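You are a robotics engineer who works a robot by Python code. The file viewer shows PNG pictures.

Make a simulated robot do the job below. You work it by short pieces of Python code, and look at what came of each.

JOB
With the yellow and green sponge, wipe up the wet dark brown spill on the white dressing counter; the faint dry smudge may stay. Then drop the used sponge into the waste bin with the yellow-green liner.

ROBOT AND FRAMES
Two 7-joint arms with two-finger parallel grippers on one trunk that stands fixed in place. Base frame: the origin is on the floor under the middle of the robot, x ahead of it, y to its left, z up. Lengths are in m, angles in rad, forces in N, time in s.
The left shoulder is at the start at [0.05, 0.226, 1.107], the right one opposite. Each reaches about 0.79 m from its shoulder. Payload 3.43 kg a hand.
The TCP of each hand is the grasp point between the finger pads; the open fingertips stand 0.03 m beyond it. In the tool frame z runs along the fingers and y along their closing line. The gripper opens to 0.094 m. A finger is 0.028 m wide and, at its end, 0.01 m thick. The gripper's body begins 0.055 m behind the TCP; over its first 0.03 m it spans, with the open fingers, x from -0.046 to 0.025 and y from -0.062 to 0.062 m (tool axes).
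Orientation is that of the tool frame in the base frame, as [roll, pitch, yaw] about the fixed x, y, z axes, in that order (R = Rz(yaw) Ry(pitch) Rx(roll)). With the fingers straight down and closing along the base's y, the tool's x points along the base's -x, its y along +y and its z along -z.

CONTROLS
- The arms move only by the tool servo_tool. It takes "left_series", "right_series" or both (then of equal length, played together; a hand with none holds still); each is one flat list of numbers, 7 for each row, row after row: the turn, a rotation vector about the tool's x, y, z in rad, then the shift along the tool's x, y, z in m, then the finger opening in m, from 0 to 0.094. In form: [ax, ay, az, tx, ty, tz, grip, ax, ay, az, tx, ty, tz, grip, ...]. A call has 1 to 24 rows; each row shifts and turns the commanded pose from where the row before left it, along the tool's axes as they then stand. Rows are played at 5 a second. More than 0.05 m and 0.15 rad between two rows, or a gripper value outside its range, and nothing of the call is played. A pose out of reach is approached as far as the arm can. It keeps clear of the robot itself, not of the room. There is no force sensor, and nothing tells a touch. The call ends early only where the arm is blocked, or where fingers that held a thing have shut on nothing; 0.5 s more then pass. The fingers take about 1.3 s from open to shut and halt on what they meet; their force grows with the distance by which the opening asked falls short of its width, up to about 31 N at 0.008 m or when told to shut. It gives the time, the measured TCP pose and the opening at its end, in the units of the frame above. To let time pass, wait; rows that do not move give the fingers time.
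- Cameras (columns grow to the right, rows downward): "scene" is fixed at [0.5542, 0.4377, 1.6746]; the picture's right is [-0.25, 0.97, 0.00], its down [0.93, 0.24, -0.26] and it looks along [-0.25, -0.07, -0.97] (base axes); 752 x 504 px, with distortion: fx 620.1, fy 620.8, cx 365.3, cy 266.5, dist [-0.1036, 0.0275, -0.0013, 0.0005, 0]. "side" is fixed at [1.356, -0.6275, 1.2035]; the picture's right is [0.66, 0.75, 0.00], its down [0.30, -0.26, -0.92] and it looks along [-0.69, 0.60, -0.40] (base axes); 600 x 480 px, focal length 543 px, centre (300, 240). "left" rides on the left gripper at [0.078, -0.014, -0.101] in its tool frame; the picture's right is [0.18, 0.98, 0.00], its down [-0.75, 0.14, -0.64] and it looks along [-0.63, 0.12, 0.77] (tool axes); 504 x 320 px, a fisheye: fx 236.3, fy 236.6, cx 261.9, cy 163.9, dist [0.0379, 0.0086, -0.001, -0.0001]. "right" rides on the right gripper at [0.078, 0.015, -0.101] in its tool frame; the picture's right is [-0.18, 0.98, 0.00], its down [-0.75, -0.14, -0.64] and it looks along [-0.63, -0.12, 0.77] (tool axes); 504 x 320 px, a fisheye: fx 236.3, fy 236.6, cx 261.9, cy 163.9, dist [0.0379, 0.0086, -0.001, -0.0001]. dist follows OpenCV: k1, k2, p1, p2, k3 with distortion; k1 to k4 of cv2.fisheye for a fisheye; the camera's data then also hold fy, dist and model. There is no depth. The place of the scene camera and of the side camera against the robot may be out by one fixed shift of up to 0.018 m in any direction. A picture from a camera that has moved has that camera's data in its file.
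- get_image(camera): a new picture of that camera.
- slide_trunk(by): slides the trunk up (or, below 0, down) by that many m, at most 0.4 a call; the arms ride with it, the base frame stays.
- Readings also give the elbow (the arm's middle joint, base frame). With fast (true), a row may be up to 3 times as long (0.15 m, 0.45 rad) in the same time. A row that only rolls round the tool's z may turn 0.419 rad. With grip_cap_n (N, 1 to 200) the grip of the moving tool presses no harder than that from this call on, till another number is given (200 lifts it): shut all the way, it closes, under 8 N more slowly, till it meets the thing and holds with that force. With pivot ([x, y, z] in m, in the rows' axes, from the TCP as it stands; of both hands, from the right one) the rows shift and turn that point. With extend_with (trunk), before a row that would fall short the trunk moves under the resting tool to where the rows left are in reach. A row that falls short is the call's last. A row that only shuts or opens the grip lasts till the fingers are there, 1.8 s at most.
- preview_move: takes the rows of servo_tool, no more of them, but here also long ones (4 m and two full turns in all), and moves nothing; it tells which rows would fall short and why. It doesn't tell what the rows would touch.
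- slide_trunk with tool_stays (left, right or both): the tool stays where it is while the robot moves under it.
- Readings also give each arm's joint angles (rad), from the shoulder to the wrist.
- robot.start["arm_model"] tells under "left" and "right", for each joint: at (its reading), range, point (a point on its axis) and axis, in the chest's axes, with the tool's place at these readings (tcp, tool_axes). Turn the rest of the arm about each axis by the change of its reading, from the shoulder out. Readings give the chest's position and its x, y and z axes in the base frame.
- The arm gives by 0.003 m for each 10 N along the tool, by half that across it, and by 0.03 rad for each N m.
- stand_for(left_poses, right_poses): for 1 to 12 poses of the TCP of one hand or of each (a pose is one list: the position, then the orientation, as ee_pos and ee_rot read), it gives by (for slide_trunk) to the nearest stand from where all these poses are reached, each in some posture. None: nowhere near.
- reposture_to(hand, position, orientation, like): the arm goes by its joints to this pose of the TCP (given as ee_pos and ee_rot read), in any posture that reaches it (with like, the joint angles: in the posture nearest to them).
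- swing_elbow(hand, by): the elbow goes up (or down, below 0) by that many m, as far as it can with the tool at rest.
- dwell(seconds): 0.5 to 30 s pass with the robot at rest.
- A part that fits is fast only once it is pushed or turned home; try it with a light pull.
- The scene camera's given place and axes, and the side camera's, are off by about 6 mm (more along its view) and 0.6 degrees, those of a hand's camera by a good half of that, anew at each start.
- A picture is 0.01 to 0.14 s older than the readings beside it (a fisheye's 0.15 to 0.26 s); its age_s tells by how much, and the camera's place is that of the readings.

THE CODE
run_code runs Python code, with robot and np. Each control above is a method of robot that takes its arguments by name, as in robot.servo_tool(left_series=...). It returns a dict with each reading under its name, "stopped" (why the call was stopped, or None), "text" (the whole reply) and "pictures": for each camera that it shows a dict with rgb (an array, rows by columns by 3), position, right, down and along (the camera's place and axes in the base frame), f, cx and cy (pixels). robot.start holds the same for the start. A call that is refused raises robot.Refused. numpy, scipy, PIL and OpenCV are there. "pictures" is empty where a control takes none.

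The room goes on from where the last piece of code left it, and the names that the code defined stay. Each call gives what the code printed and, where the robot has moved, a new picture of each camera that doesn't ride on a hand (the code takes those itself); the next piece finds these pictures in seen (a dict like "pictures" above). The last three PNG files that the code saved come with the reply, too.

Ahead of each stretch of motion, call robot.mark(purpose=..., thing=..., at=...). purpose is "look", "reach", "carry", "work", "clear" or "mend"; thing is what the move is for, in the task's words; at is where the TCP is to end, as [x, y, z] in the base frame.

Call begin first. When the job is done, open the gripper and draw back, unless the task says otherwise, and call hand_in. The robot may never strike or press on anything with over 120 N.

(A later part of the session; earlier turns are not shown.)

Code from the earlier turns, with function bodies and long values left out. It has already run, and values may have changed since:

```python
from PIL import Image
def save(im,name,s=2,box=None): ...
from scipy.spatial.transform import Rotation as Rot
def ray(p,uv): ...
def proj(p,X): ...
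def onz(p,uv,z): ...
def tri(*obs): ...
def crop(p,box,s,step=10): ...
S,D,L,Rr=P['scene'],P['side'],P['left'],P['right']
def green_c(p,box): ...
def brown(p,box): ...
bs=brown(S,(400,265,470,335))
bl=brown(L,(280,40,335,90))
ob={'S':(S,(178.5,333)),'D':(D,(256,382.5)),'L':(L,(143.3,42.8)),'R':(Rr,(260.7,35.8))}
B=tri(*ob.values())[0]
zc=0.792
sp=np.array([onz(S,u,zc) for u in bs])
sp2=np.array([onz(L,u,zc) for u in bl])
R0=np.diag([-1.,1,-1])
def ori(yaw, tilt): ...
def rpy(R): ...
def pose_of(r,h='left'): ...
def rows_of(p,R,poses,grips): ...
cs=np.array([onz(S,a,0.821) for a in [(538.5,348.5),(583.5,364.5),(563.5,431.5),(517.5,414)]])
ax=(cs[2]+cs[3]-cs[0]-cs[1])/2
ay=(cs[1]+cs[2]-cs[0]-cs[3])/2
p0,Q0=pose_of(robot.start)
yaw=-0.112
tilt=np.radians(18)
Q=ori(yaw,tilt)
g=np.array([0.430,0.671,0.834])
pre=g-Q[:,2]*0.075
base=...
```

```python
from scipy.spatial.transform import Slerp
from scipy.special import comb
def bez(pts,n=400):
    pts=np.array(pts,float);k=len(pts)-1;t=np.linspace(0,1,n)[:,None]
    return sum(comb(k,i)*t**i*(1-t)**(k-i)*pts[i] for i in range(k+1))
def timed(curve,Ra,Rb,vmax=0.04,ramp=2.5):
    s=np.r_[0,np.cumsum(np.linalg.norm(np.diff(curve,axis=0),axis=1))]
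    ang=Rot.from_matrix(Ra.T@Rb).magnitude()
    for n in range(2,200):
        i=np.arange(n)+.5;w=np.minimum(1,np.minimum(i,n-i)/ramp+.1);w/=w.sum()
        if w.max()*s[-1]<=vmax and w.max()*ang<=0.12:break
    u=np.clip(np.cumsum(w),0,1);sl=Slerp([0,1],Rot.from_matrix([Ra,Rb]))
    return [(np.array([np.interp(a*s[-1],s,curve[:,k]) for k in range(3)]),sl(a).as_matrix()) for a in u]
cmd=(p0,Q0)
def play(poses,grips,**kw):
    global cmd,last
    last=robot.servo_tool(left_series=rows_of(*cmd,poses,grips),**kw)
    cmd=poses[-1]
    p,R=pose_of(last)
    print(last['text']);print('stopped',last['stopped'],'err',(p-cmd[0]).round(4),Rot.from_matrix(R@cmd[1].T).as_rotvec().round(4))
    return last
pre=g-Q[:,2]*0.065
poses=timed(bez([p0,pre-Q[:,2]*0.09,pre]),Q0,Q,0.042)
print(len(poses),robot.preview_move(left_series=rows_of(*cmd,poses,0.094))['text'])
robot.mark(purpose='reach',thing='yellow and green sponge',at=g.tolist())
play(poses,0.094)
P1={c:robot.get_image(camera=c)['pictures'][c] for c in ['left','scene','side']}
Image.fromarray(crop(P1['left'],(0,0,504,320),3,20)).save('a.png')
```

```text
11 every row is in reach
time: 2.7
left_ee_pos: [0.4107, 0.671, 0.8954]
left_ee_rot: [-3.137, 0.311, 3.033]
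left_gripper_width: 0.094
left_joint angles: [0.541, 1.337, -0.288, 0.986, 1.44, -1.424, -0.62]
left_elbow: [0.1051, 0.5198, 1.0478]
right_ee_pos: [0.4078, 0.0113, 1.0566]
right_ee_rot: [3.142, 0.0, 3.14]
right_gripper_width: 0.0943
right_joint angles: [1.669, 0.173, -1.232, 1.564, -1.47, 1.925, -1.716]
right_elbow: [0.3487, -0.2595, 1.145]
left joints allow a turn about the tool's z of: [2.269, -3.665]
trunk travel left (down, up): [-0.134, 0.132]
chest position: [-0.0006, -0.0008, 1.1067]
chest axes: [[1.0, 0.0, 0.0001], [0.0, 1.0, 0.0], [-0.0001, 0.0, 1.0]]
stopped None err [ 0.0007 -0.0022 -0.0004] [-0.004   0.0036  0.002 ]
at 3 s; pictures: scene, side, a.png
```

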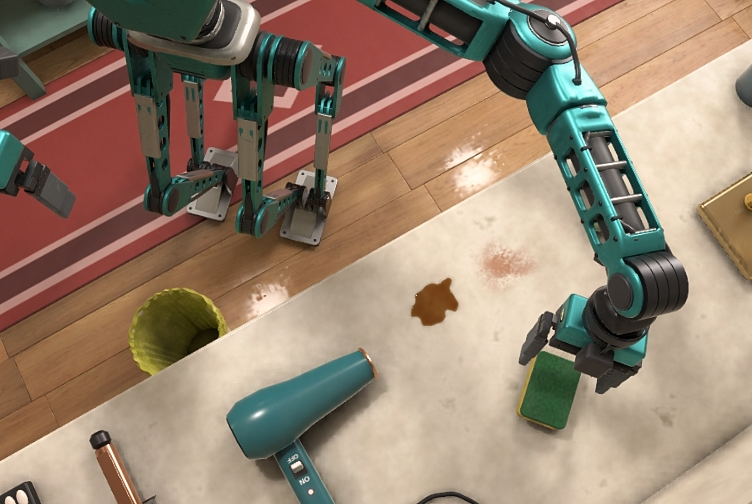

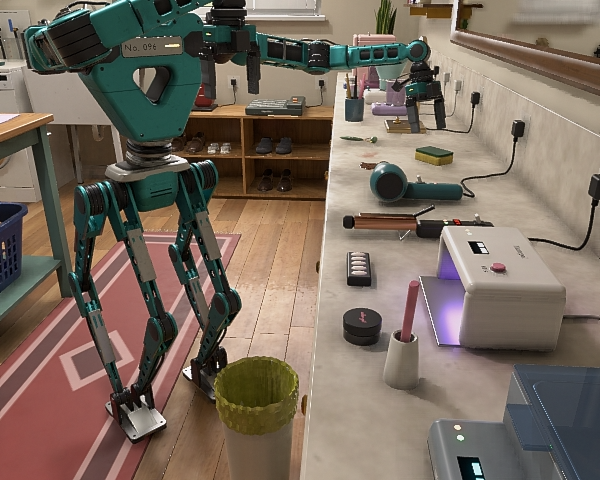

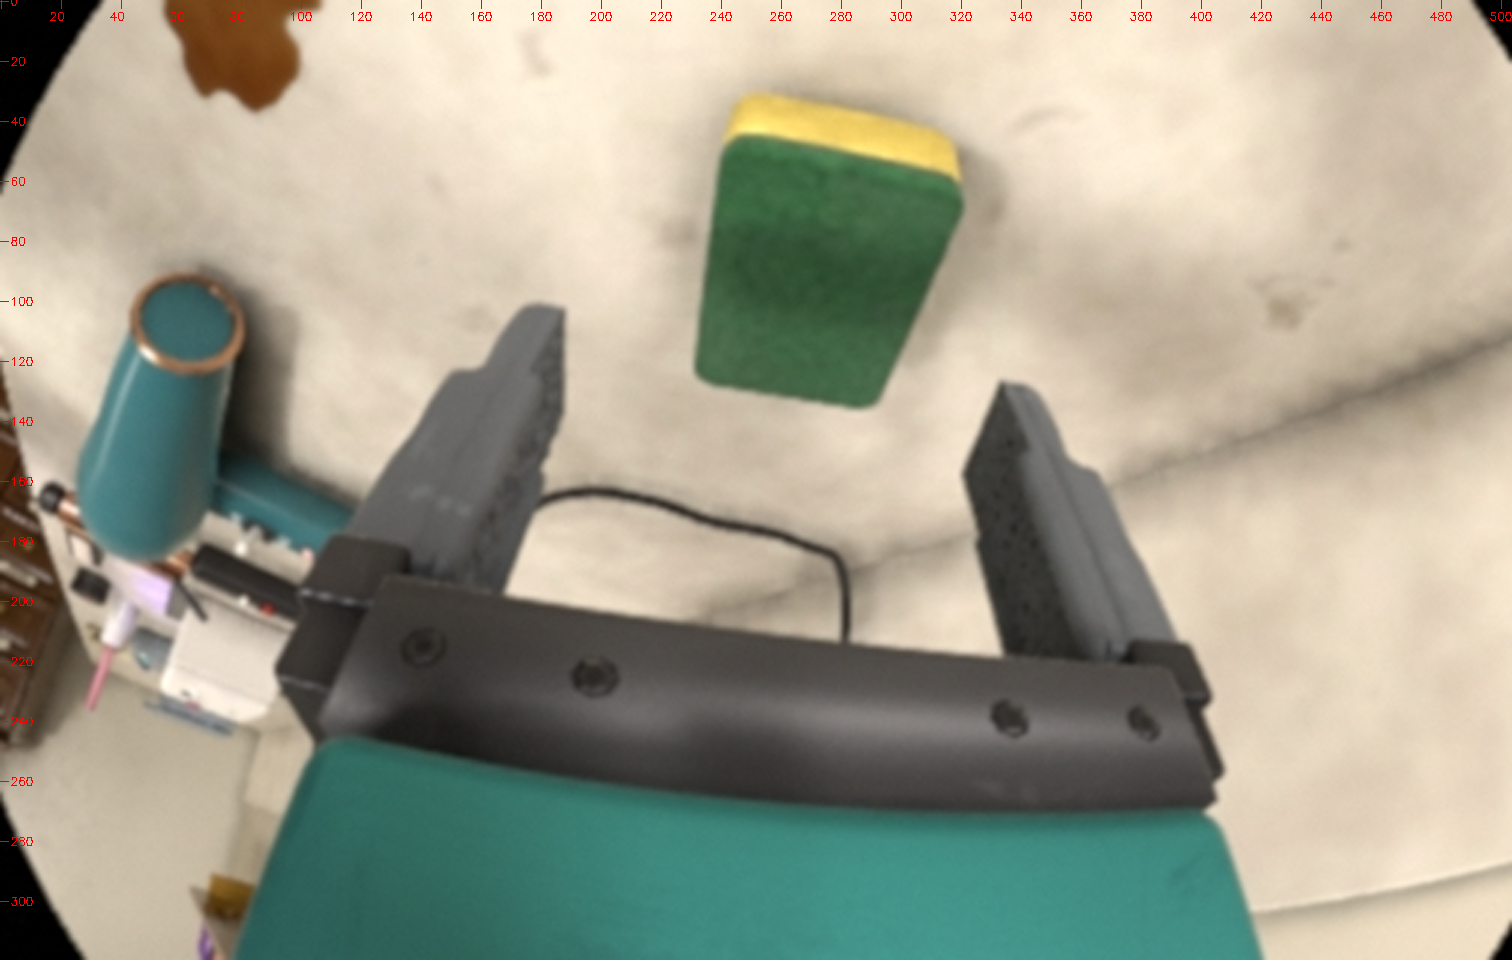

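```python
L1=P1['left']
for a,b,c in [((538.5,348.5),(382,109.5),(240.5,46)),((583.5,364.5),(406.5,120.5),(323,63.5)),((563.5,431.5),(382,157),(291.5,136.5)),((517.5,414),(358.5,149),(230.5,126.5))]:
    print(tri((L,b),(L1,c)),tri((S,a),(L1,c)))
print('marks')
for a,b,c in [((665.5,417),(435.5,141.5),(427.5,103.5)),((496,336),(352.5,93.5),(179.5,21)),((456,310),(324.5,71.5),None),((425,325),(299,84),(85,36.5)),((411,315),(288,77),(68,31.5))]:
    if c: print(tri((L,b),(L1,c)),tri((S,a),(L1,c)))
p,R=pose_of(last)
tips=[p+R@np.array([x,y,0.03]) for y in(-.047,.047) for x in (.014,-.014)]
print(proj(L1,tips).round(1));print(proj(S,tips).round(1));print(proj(D,tips).round(1))
for z in(0.815,0.82,0.825):
    c=np.array([onz(L1,u,z) for u in [(240.5,46),(323,63.5),(291.5,136.5),(230.5,126.5)]])
    ax=(c[2]+c[3]-c[0]-c[1])/2;ay=(c[1]+c[2]-c[0]-c[3])/2
    print(c.mean(0).round(4),np.linalg.norm(ax),np.linalg.norm(ay),np.arctan2(ax[1],ax[0]),np.arctan2(ay[1],ay[0])-np.pi/2, onz(L1,(282,53),z))
for z in (0.785,0.79,0.795): print(onz(L1,(284,36),z))
Image.fromarray(crop(P1['side'],(390,85,470,175),11)).save('a.png')
Image.fromarray(crop(L1,(160,20,350,170),7)).save('b.png')
Image.fromarray(crop(P1['scene'],(500,290,660,440),7)).save('c.png')
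```

```text
(array([0.3938, 0.6485, 0.806 ]), [0.0013, 0.0013]) (array([0.3855, 0.6467, 0.8195]), [0.0041, 0.0041])
(array([0.4007, 0.7125, 0.8078]), [0.0011, 0.0011]) (array([0.3914, 0.7078, 0.8244]), [0.0006, 0.0006])
(array([0.4956, 0.703 , 0.807 ]), [0.0004, 0.0004]) (array([0.4865, 0.7004, 0.8146]), [0.0012, 0.0012])
(array([0.4868, 0.6384, 0.8078]), [0.0007, 0.0007]) (array([0.4793, 0.6365, 0.8135]), [0.0035, 0.0035])
marks
(array([0.4402, 0.8515, 0.7808]), [0.0011, 0.0011]) (array([0.4321, 0.8442, 0.7926]), [0.0025, 0.0025])
(array([0.3875, 0.5924, 0.7775]), [0.0004, 0.0004]) (array([0.3791, 0.5916, 0.7877]), [0.0065, 0.0065])
(array([0.3931, 0.4886, 0.7793]), [0.001, 0.001]) (array([0.3884, 0.4867, 0.7818]), [0.0059, 0.0059])
(array([0.3852, 0.4669, 0.7772]), [0.001, 0.001]) (array([0.3799, 0.4639, 0.7791]), [0.0072, 0.0072])
[[190.5  99.7]
 [189.9 137. ]
 [335.9 123.9]
 [322.1 156.7]]
[[531.5 353.6]
 [527.2 372. ]
 [598.6 378.2]
 [595.5 397.1]]
[[411.3 136.1]
 [418.4 134.8]
 [434.  132.2]
 [441.3 130.9]]
[0.4384 0.6756 0.815 ] 0.089730476047725 0.061846121831549083 -0.10782829924983571 -0.11662448267411962 [0.39301191 0.67968202 0.815     ]
[0.4339 0.6753 0.82  ] 0.0867846298216014 0.0598157173065474 -0.10782829924983472 -0.1166244826741194 [0.39005355 0.67930835 0.82      ]
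[0.4295 0.6751 0.825 ] 0.0838387835954778 0.05778531278154589 -0.10782829924983568 -0.11662448267412007 [0.38709518 0.67893468 0.825     ]
[0.39413703 0.68155116 0.785     ]
[0.39163464 0.68118772 0.79      ]
[0.38913226 0.68082428 0.795     ]
at 3 s; pictures: a.png, b.png, c.png
```

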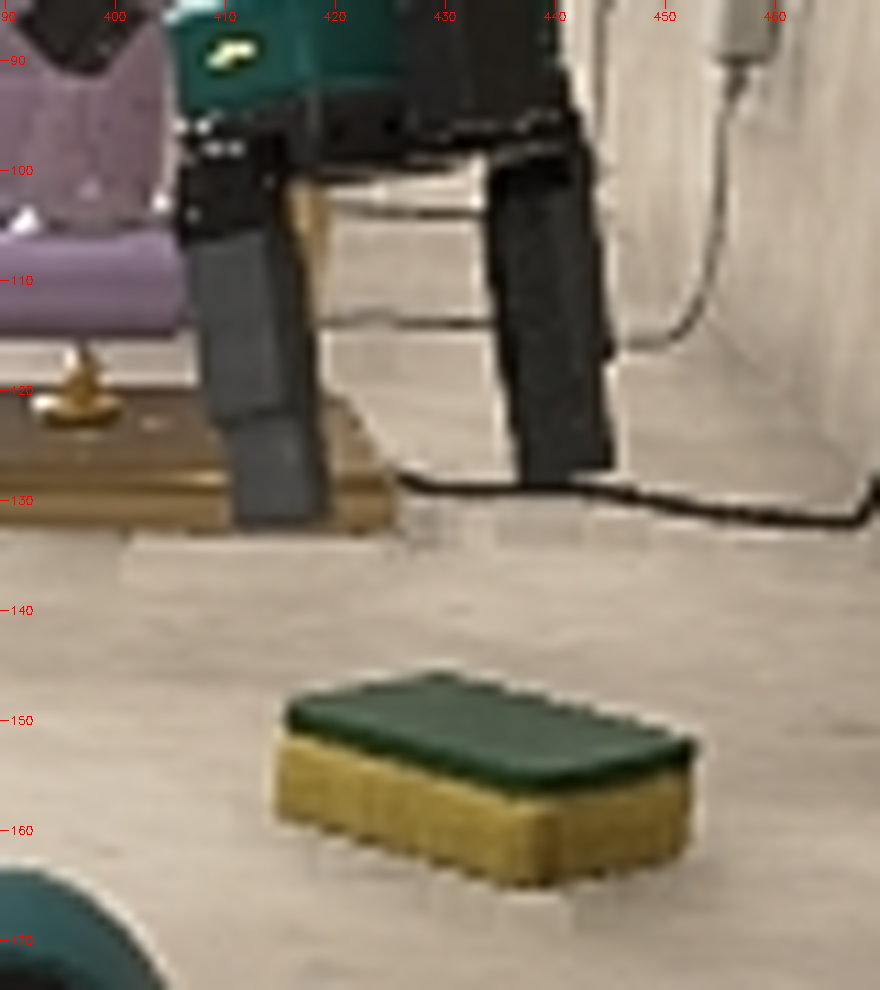

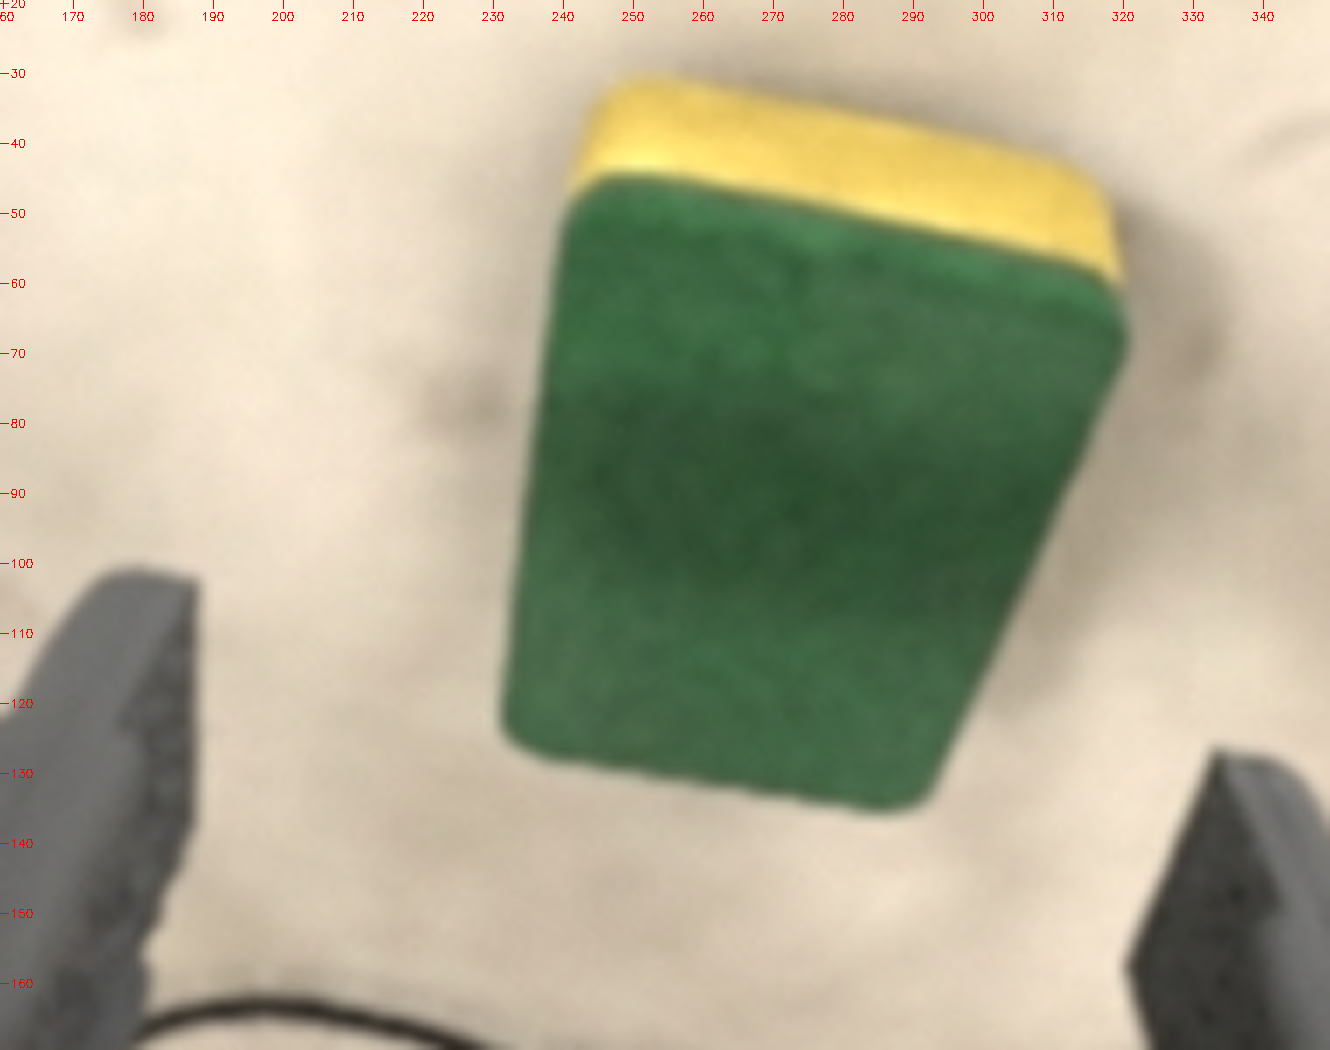

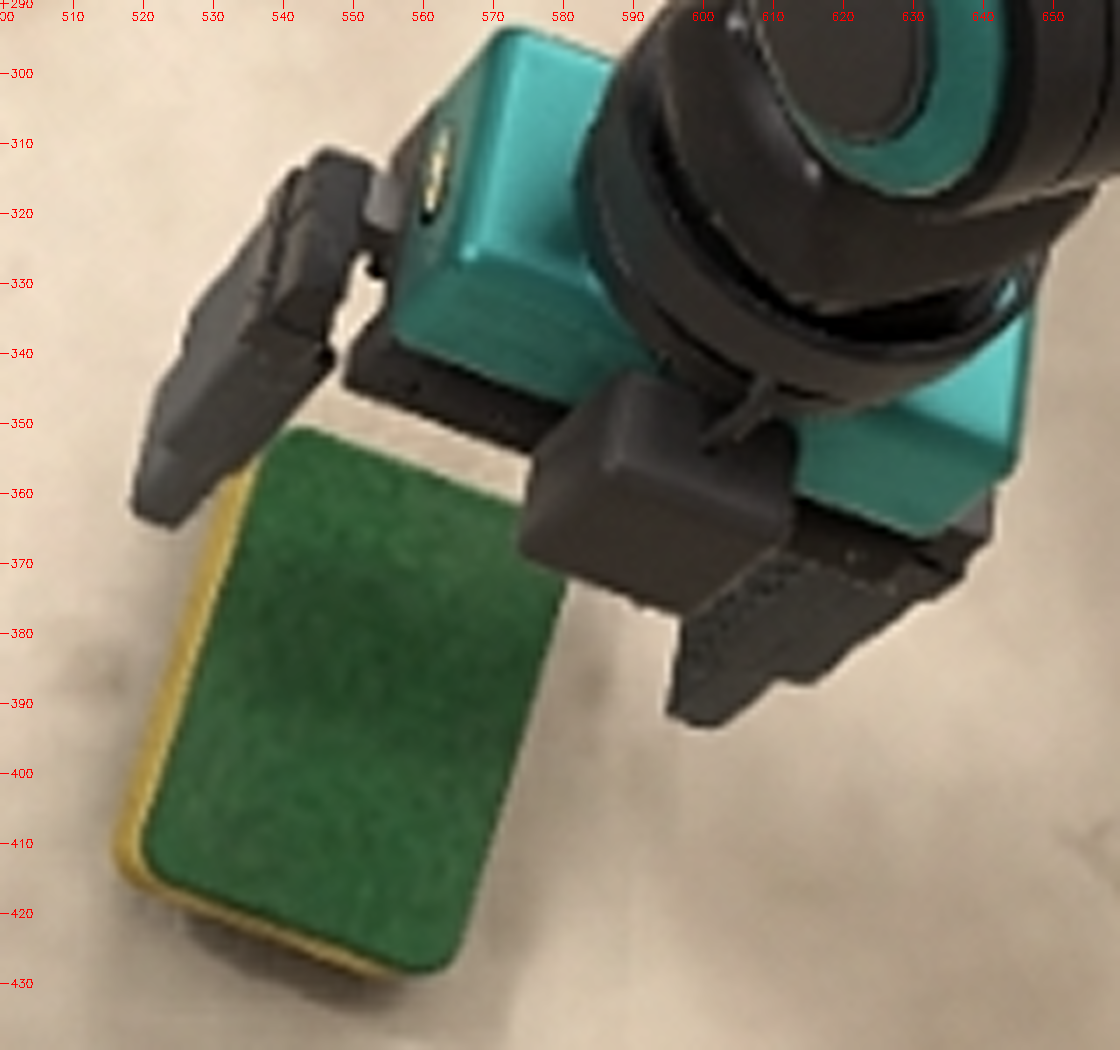

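```python
from scipy.optimize import least_squares
pA,RA=p0,Q0;pB,RB=pose_of(last)
def adj(p,x,R=np.eye(3)):
    q=dict(p);M=Rot.from_rotvec(R@x[3:6]).as_matrix()
    q['position']=p['position']+R@x[:3]
    for k in('right','down','along'):q[k]=M@p[k]
    return q
top=[((538.5,348.5),(382.2,110.3),(240,47.5)),((583.5,364.5),(406.5,121),(323,65)),((563.5,431.5),(382,157),(291.5,137)),((518,413.7),(359.2,149.3),(230.3,127.5))]
mk=[((665.5,417),(435.5,141.5),(427.5,103.5)),((496,336),(352.5,93.5),(179.5,21)),((425,325),(299,84),(85,36.5)),((411,315),(288,77),(68,31.5)),(tuple(bs.mean(0)),tuple(bl.mean(0)),None)]
def cams(x): return adj(S,x[0:6]+np.r_[x[18:21],0,0,0]),adj(D,x[6:12]+np.r_[x[18:21],0,0,0]),adj(L,x[12:18],RA),adj(L1,x[12:18],RB)
def res(x):
    s,d,l,l1=cams(x);r=[]
    r+=list(x[0:3]/.006)+list(x[3:6]/.008)+list(x[6:9]/.006)+list(x[9:12]/.008)+list(x[12:15]/.003)+list(x[15:18]/.005)+list(x[18:21]/.008)
    zt,zc=x[21:23];T=np.c_[x[23:31].reshape(4,2),[zt]*4];M=np.c_[x[31:41].reshape(5,2),[zc]*5]
    for X,o in list(zip(T,top))+list(zip(M,mk)):
        for c,u in zip((s,l,l1),o):
            if u: r+=list((proj(c,X)[0]-u)/.8)
    r+=list(proj(d,T.mean(0))[0]-(434,150))+list(proj(d,M[4])[0]-(369,165.3))
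    t=lambda a,b:pB+RB@np.array([a,b,.03])
    for c,X,u in [(l1,t(.013,-.047),(188,102.3)),(l1,t(.013,.047),(333,126.5)),(l1,t(-.013,.047),(320.3,157.7)),(l1,t(-.013,-.047),(187.7,137.5)),(d,t(0,-.05),(415,132.4)),(d,t(0,.049),(441,128)),(s,t(-.013,-.047),(524.7,365)),(s,t(-.013,.047),(594.7,391.7))]:
        r+=list((proj(c,X)[0]-u)/1.5)
    return np.array(r)
x0=np.r_[np.zeros(21),.81,.78,[.39,.65,.4,.71,.49,.7,.49,.64],[.44,.85,.39,.59,.39,.49,.385,.467,.355,.49]]
f=least_squares(res,x0);x=f.x;print(f.cost,x[:23].round(4))
T=x[23:31].reshape(4,2);print(T,T.mean(0));print(x[31:41].reshape(5,2))
ax=(T[2]+T[3]-T[0]-T[1])/2;ay=(T[1]+T[2]-T[0]-T[3])/2
print(np.linalg.norm(ax),np.linalg.norm(ay),np.arctan2(ax[1],ax[0]),np.arctan2(ay[1],ay[0])-np.pi/2)
cal=x.copy();Sc,Dc,Lc,L1c=cams(cal);zc=x[22];zt=x[21]
print('bin',tri((Sc,(178.5,333)),(Dc,(256,382.5)),(Lc,(143.3,42.8)),(Rr,(260.7,35.8))))
print('edge',[onz(Sc,u,zc).round(3) for u in [(110,398),(230,331),(356,260),(600,125)]])
print('dryer',[onz(Sc,u,zc+0.035).round(3) for u in [(358,347),(377,378),(226,418),(248,458),(260,389)]])
```

```text
13.245247226801556 [-1.000e-04  2.000e-03 -3.900e-03  3.300e-03 -8.200e-03 -4.200e-03
 -3.000e-04 -6.000e-04 -6.000e-04 -1.400e-03 -1.100e-03  2.500e-03
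  3.100e-03  9.000e-04 -1.600e-03 -9.000e-04 -3.400e-03 -3.000e-04
 -8.000e-04  2.400e-03 -8.000e-03  8.099e-01  7.798e-01]
[[0.39184446 0.65001978]
 [0.39925093 0.71465707]
 [0.49336299 0.70458422]
 [0.48526763 0.6398858 ]] [0.4424315  0.67728672]
[[0.43919103 0.85554198]
 [0.38422678 0.59415694]
 [0.39158301 0.49014389]
 [0.38285664 0.46873143]
 [0.35658085 0.49569769]]
0.0943103647144617 0.0651306959673179 -0.10733544778301154 -0.11928830110867339
bin (array([0.4626, 0.0016, 0.3428]), [0.0021, 0.0019, 0.0021, 0.0051])
edge [array([0.606, 0.081, 0.78 ]), array([0.47 , 0.221, 0.78 ]), array([0.323, 0.37 , 0.78 ]), array([0.011, 0.692, 0.78 ])]
dryer [array([0.451, 0.407, 0.815]), array([0.485, 0.442, 0.815]), array([0.588, 0.259, 0.815]), array([0.63 , 0.302, 0.815]), array([0.539, 0.292, 0.815])]
at 3 s; pictures: none, as the robot has not moved
```

```python
tilt=np.radians(20);Q=ori(yaw,tilt)
g=np.array([0.4345,0.678,0.822])
cmd=pose_of(last)
poses=timed(bez([cmd[0],g-Q[:,2]*0.04,g]),cmd[1],Q,0.024,2)
pv=robot.preview_move(left_series=rows_of(*cmd,poses,0.094))['text'];print(len(poses),pv)
if 'every row' in pv:
    robot.mark(purpose='reach',thing='yellow and green sponge',at=g.tolist())
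    play(poses,0.094)
    P2={c:robot.get_image(camera=c)['pictures'][c] for c in ['left','scene','side']}
    Image.fromarray(crop(P2['left'],(0,0,504,320),3,20)).save('a.png')
    Image.fromarray(crop(P2['side'],(395,110,475,180),11)).save('b.png')
```

```text
5 every row is in reach
time: 4.1
left_ee_pos: [0.4324, 0.6789, 0.8225]
left_ee_rot: [3.138, 0.35, 3.027]
left_gripper_width: 0.094
left_joint angles: [0.625, 1.162, -0.328, 0.757, 1.342, -1.292, -0.768]
left_elbow: [0.1387, 0.502, 1.014]
right_ee_pos: [0.4078, 0.0114, 1.0565]
right_ee_rot: [3.142, 0.0, 3.14]
right_gripper_width: 0.0943
right_joint angles: [1.669, 0.173, -1.232, 1.564, -1.47, 1.925, -1.716]
right_elbow: [0.3487, -0.2595, 1.145]
left joints allow a turn about the tool's z of: [2.269, -3.84]
trunk travel left (down, up): [-0.134, 0.132]
chest position: [-0.0006, -0.0008, 1.1067]
chest axes: [[1.0, 0.0, 0.0], [0.0, 1.0, 0.0], [0.0, 0.0, 1.0]]
stopped None err [-0.0021  0.0009  0.0005] [ 0.0032 -0.0013 -0.0014]
at 4 s; pictures: scene, side, a.png, b.png
```

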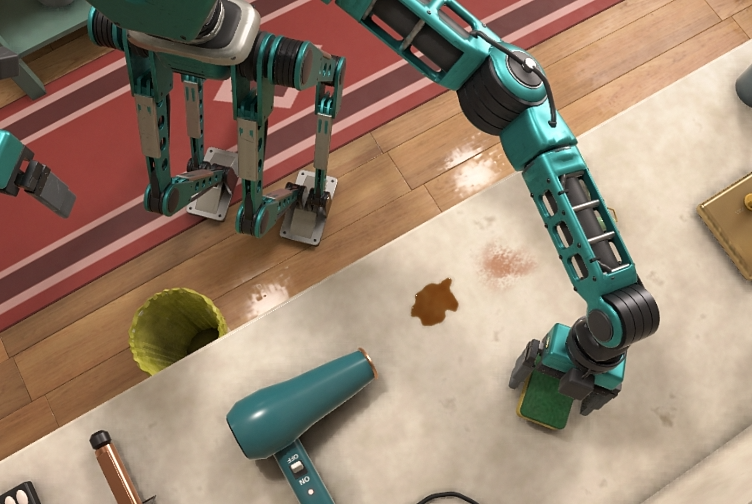

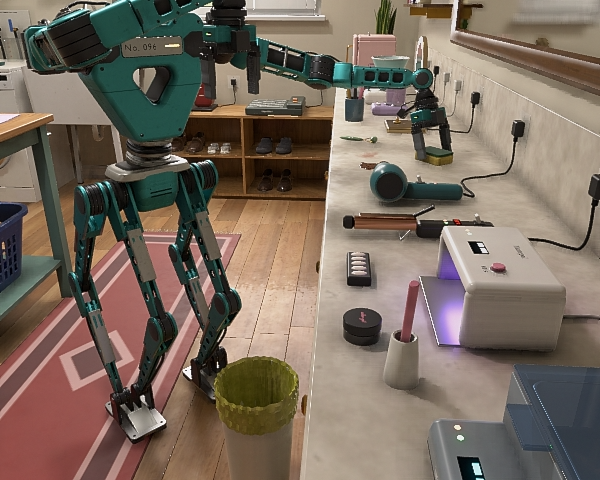

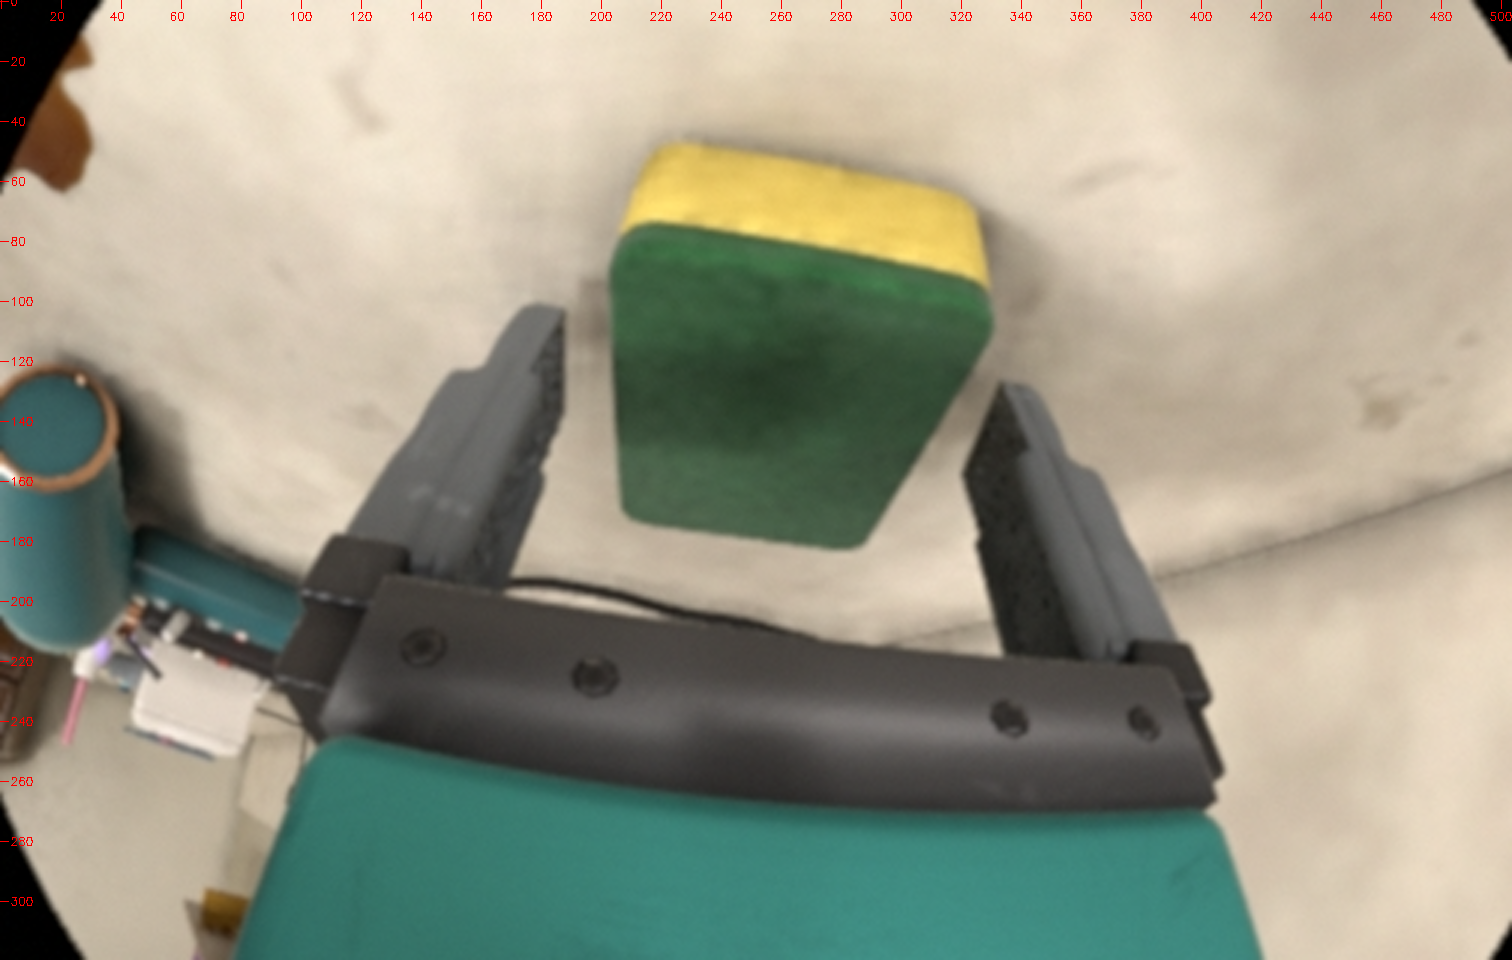

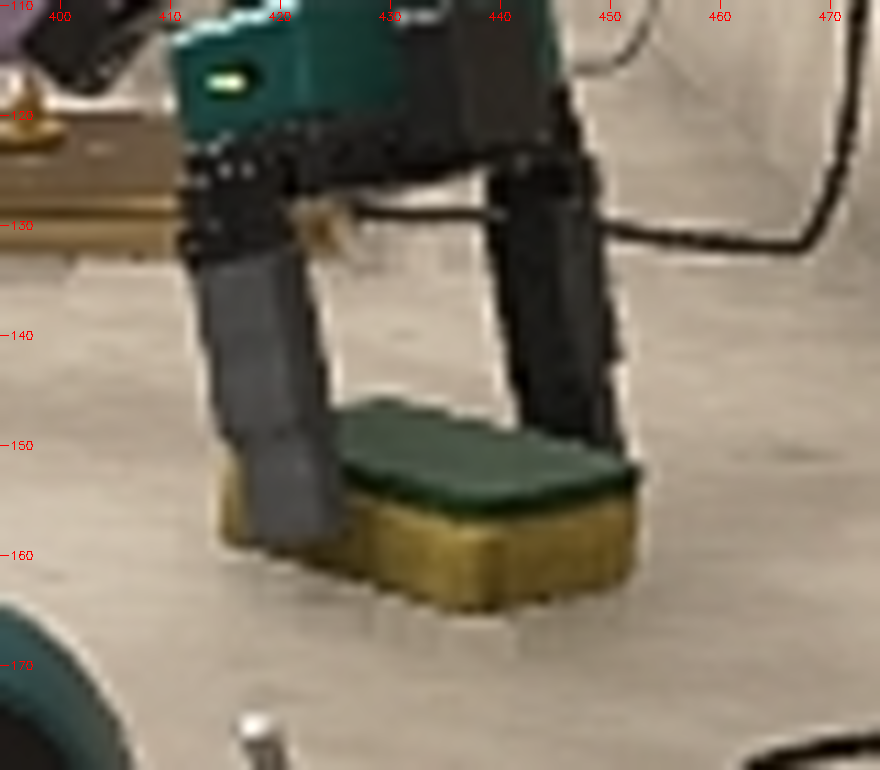

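```python
play([cmd],0.0,grip_cap_n=22)
P3={c:robot.get_image(camera=c)['pictures'][c] for c in ['left','scene','side']}
Image.fromarray(crop(P3['left'],(0,0,504,320),3,20)).save('a.png')
Image.fromarray(crop(P3['side'],(395,110,475,180),11)).save('b.png')
pg,Rg=pose_of(last)
ex=np.array([np.cos(yaw),np.sin(yaw),0]);ey=np.array([-np.sin(yaw),np.cos(yaw),0])
sp=np.array([onz(Sc,u,zc) for u in bs]);sc=sp.mean(0)
uv=(sp-sc)@np.c_[ex,ey];print(sc,uv.min(0),uv.max(0))
```

```text
time: 6.8
left_ee_pos: [0.4328, 0.68, 0.825]
left_ee_rot: [3.135, 0.354, 3.026]
left_gripper_width: 0.029
left_joint angles: [0.616, 1.168, -0.323, 0.77, 1.347, -1.292, -0.763]
left_elbow: [0.1388, 0.5024, 1.0158]
right_ee_pos: [0.4076, 0.011, 1.0566]
right_ee_rot: [3.142, 0.0, 3.14]
right_gripper_width: 0.0943
right_joint angles: [1.669, 0.173, -1.232, 1.564, -1.47, 1.925, -1.716]
right_elbow: [0.3487, -0.2595, 1.145]
left joints allow a turn about the tool's z of: [2.269, -3.84]
trunk travel left (down, up): [-0.134, 0.132]
chest position: [-0.0008, -0.0012, 1.1067]
chest axes: [[1.0, 0.0, 0.0003], [0.0, 1.0, 0.0005], [-0.0003, -0.0005, 1.0]]
stopped None err [-0.0017  0.002   0.003 ] [ 0.0056 -0.0056 -0.0013]
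[0.35695321 0.49595928 0.7797807 ] [-0.04209269 -0.02936596] [0.03597819 0.03375203]
at 7 s; pictures: scene, side, a.png, b.png
```

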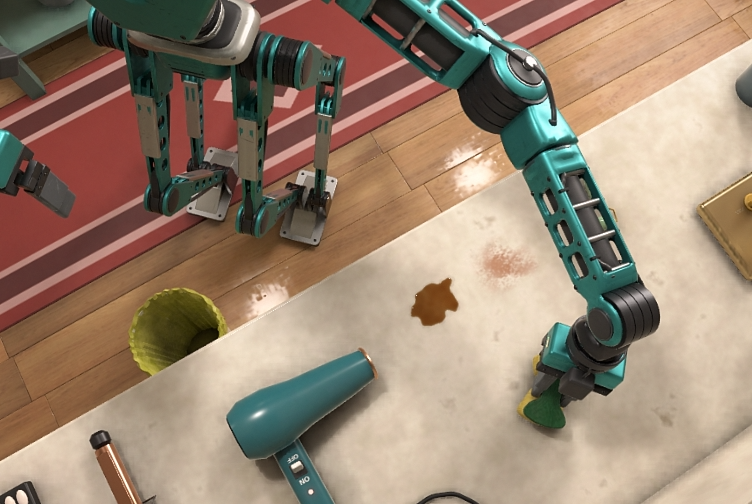

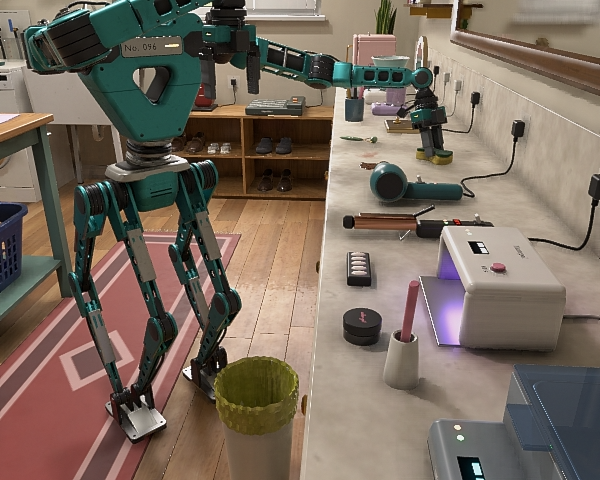

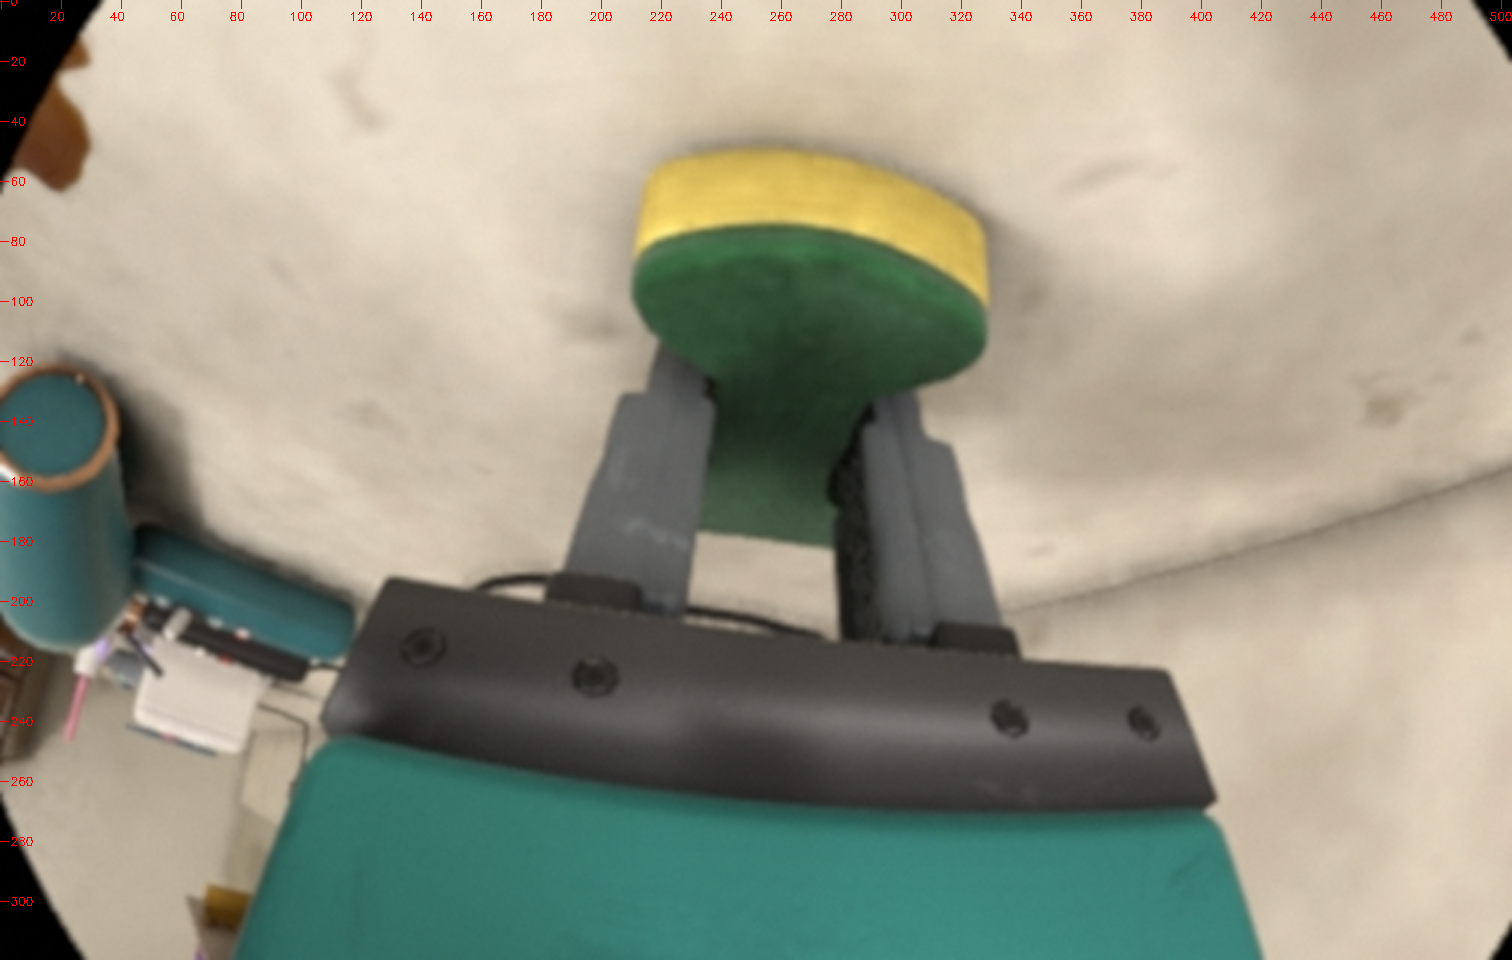

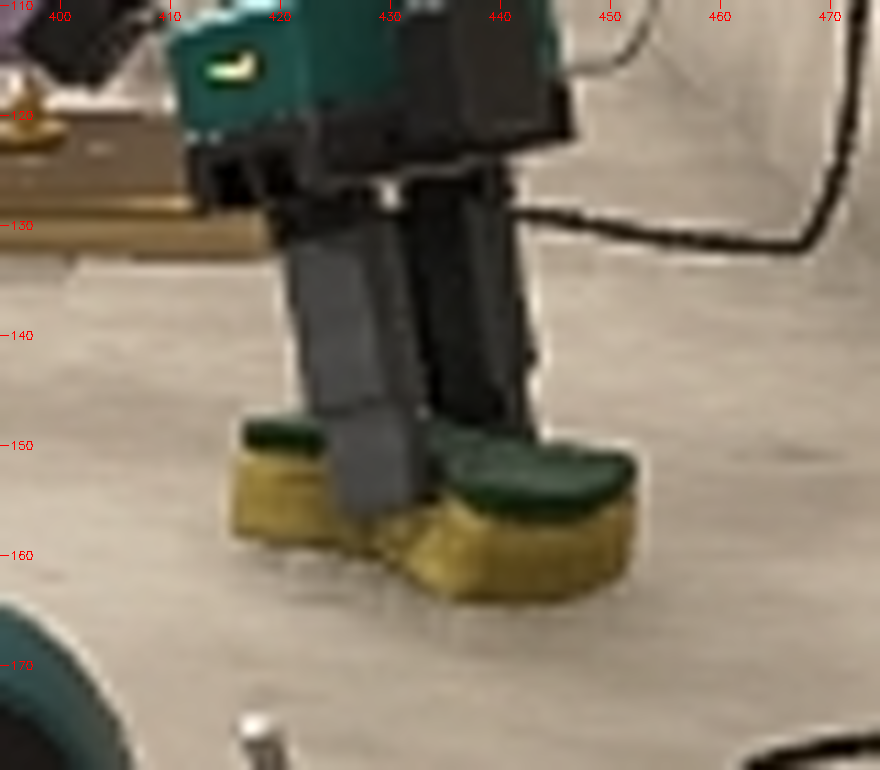

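```python
cmd=(cmd[0]+[-0.0007,0.0022,0.0004],Rot.from_rotvec([0.004,-0.0036,-0.002]).as_matrix()@cmd[1])
off=0.009*ex   # sponge centre from the TCP
def W(u,v,z):
    p=sc+(u-0.003)*ex+(v+0.002)*ey-off;p[2]=z;return p
zw=0.821
a=W(0,0.068,zw)
poses=timed(bez([cmd[0],cmd[0]+[-.005,-.005,.05],a+[0,0.005,.05],a]),cmd[1],Q,0.032,2)
print(len(poses),robot.preview_move(left_series=rows_of(*cmd,poses,0.0))['text'])
robot.mark(purpose='carry',thing='yellow and green sponge',at=a.tolist())
play(poses,0.0)
def look():
    global PP
    PP={c:robot.get_image(camera=c)['pictures'][c] for c in ['left','scene','side']}
    Image.fromarray(crop(PP['left'],(0,0,504,320),3,20)).save('a.png')
    Image.fromarray(crop(PP['side'],(320,110,440,200),8)).save('b.png')
    Image.fromarray(crop(PP['scene'],(330,200,570,400),5,20)).save('c.png')
look()
```

```text
7 every row is in reach
time: 8.8
left_ee_pos: [0.3548, 0.5688, 0.8241]
left_ee_rot: [3.135, 0.358, 3.031]
left_gripper_width: 0.0249
left_joint angles: [0.063, 1.855, -0.745, 1.646, 2.033, -0.557, -0.38]
left_elbow: [0.0611, 0.5224, 1.1797]
right_ee_pos: [0.4075, 0.0109, 1.0564]
right_ee_rot: [3.142, 0.0, 3.14]
right_gripper_width: 0.0943
right_joint angles: [1.669, 0.173, -1.232, 1.566, -1.47, 1.925, -1.716]
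right_elbow: [0.3487, -0.2595, 1.145]
left joints allow a turn about the tool's z of: [2.618, -3.84]
trunk travel left (down, up): [-0.134, 0.132]
chest position: [-0.0009, -0.0013, 1.1066]
chest axes: [[1.0, 0.0, 0.0004], [0.0, 1.0, 0.0006], [-0.0004, -0.0006, 1.0]]
stopped None err [0.0019 0.0019 0.0031] [ 0.0052 -0.0096  0.0037]
at 9 s; pictures: scene, side, a.png, b.png, c.png
```

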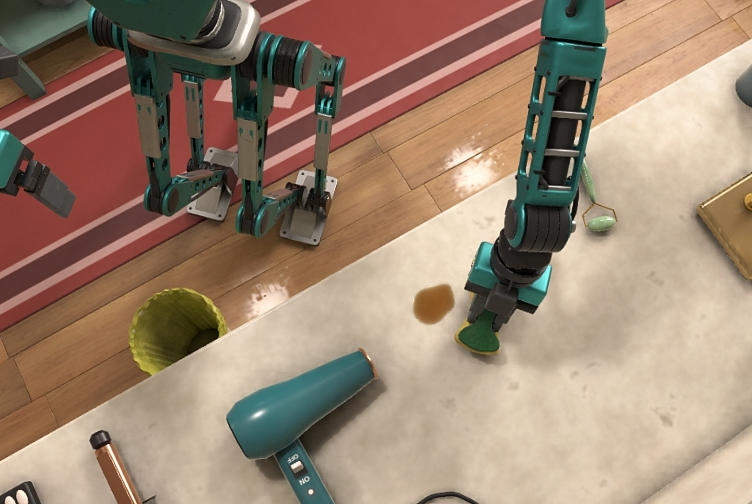

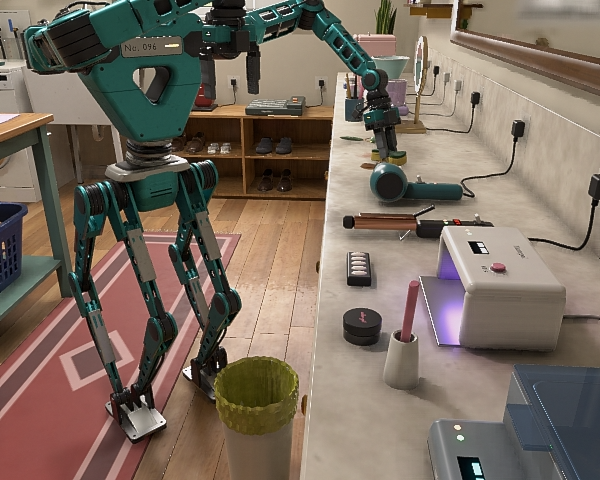

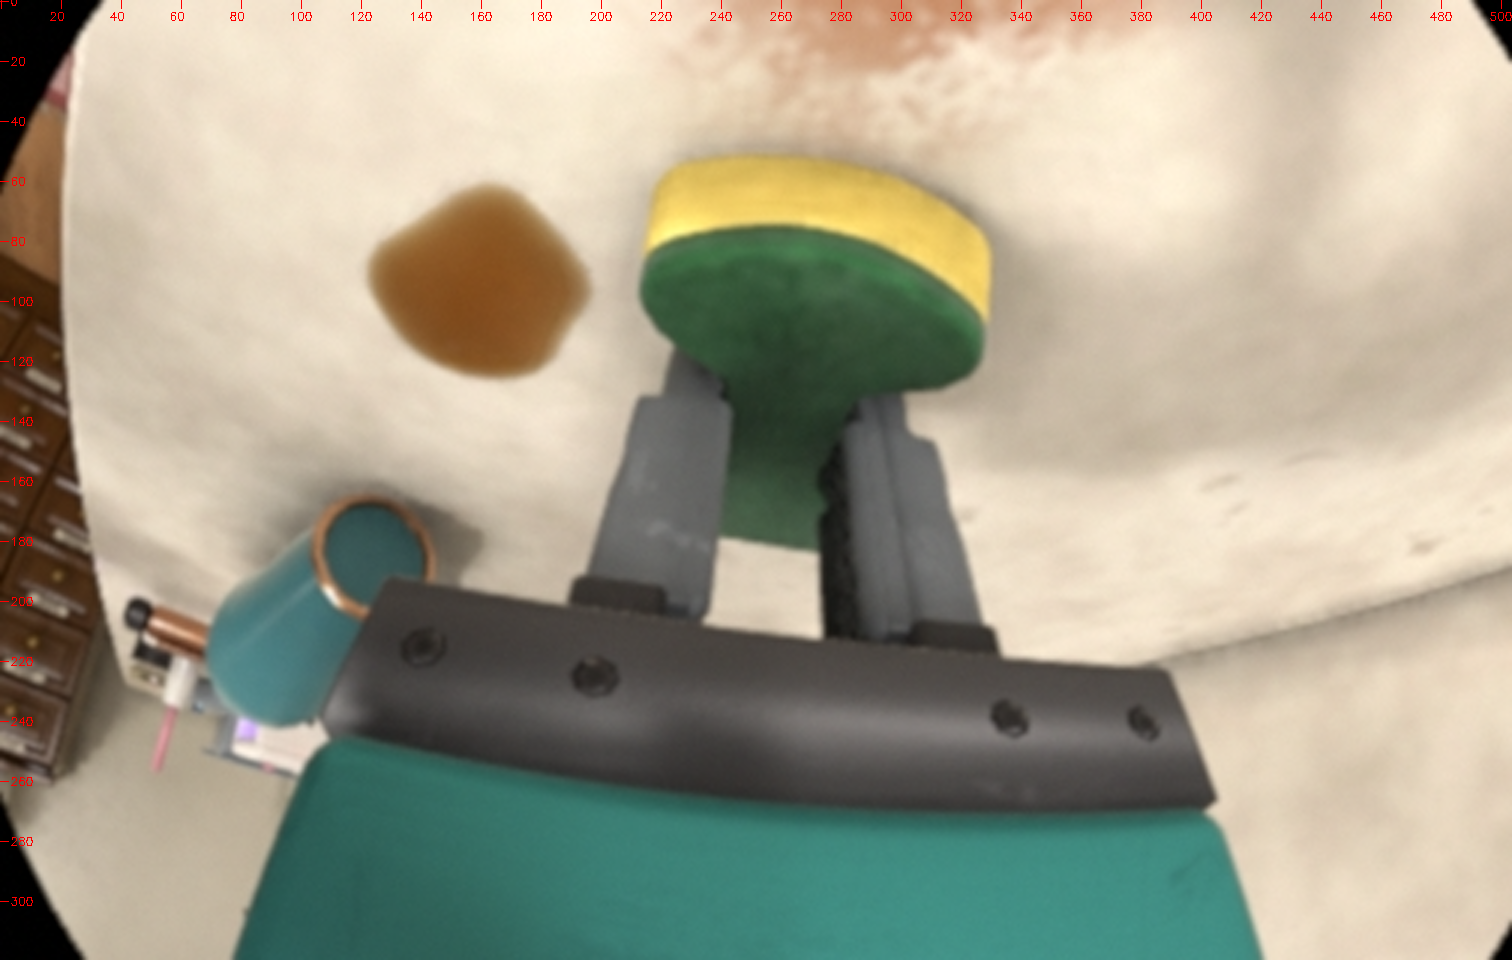

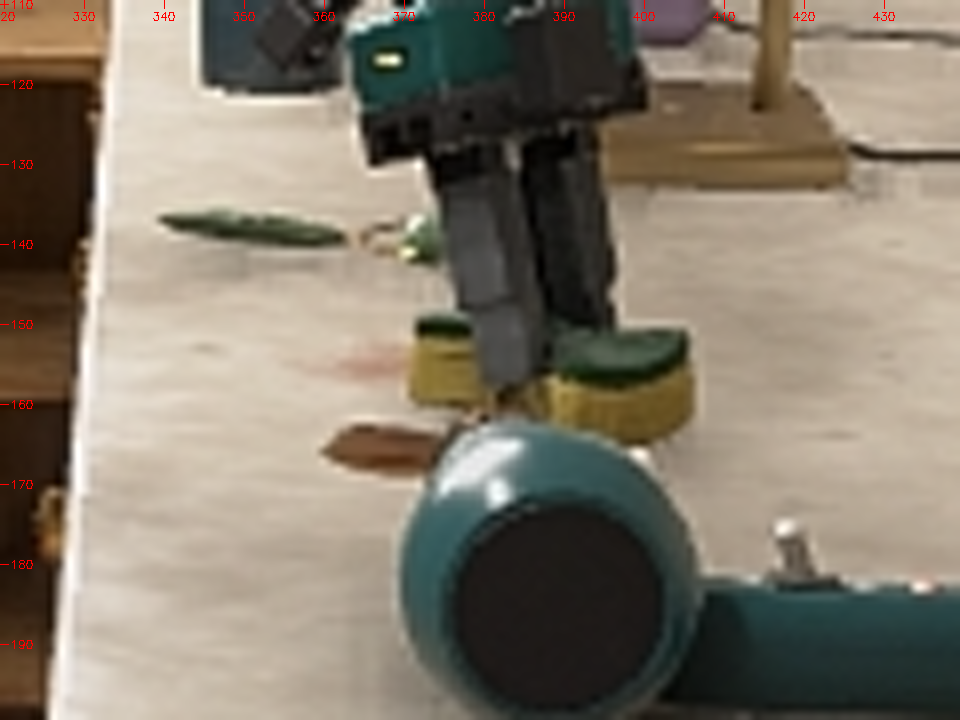

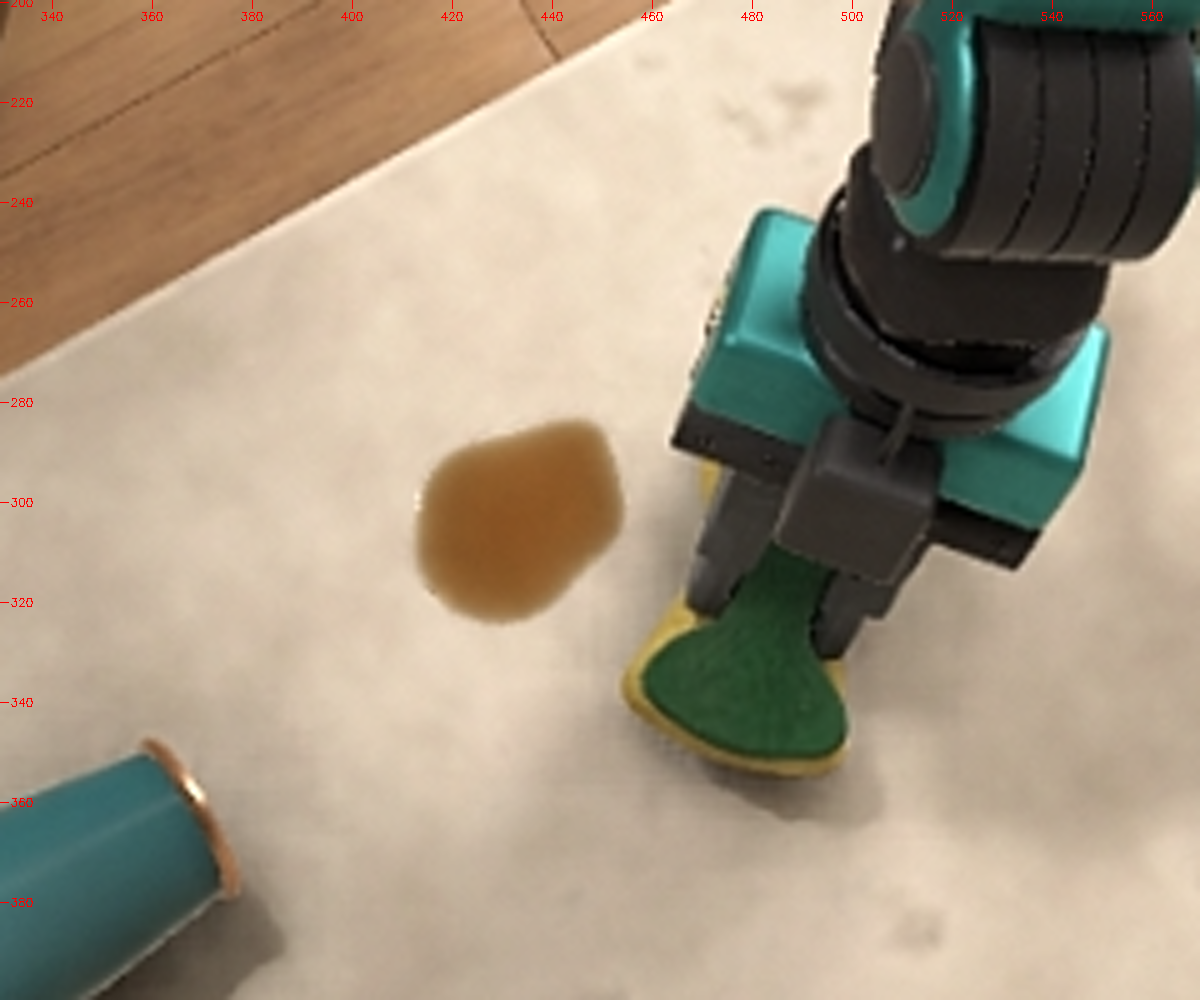

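```python
b=W(0,-0.055,zw)
poses=timed(bez([cmd[0],b]),Q,Q,0.014,1.5)
print(len(poses),robot.preview_move(left_series=rows_of(*cmd,poses,0.0))['text'])
robot.mark(purpose='work',thing='wet dark brown spill',at=b.tolist())
play(poses,0.0)
look()
```

```text
10 every row is in reach
time: 11.3
left_ee_pos: [0.3404, 0.4449, 0.8243]
left_ee_rot: [3.135, 0.352, 3.031]
left_gripper_width: 0.0246
left_joint angles: [-0.244, 2.073, -0.552, 2.089, 1.414, -0.321, 0.52]
left_elbow: [0.1003, 0.4964, 1.2347]
right_ee_pos: [0.4076, 0.0113, 1.0567]
right_ee_rot: [3.142, 0.0, 3.14]
right_gripper_width: 0.0943
right_joint angles: [1.669, 0.173, -1.232, 1.564, -1.47, 1.925, -1.716]
right_elbow: [0.3487, -0.2595, 1.145]
left joints allow a turn about the tool's z of: [6.283, -2.618]
trunk travel left (down, up): [-0.134, 0.132]
chest position: [-0.0008, -0.0009, 1.1066]
chest axes: [[1.0, 0.0, 0.0003], [0.0, 1.0, 0.0001], [-0.0003, -0.0001, 1.0]]
stopped None err [0.0013 0.0003 0.0033] [ 0.0058 -0.0036  0.0037]
at 11 s; pictures: scene, side, a.png, b.png, c.png
```

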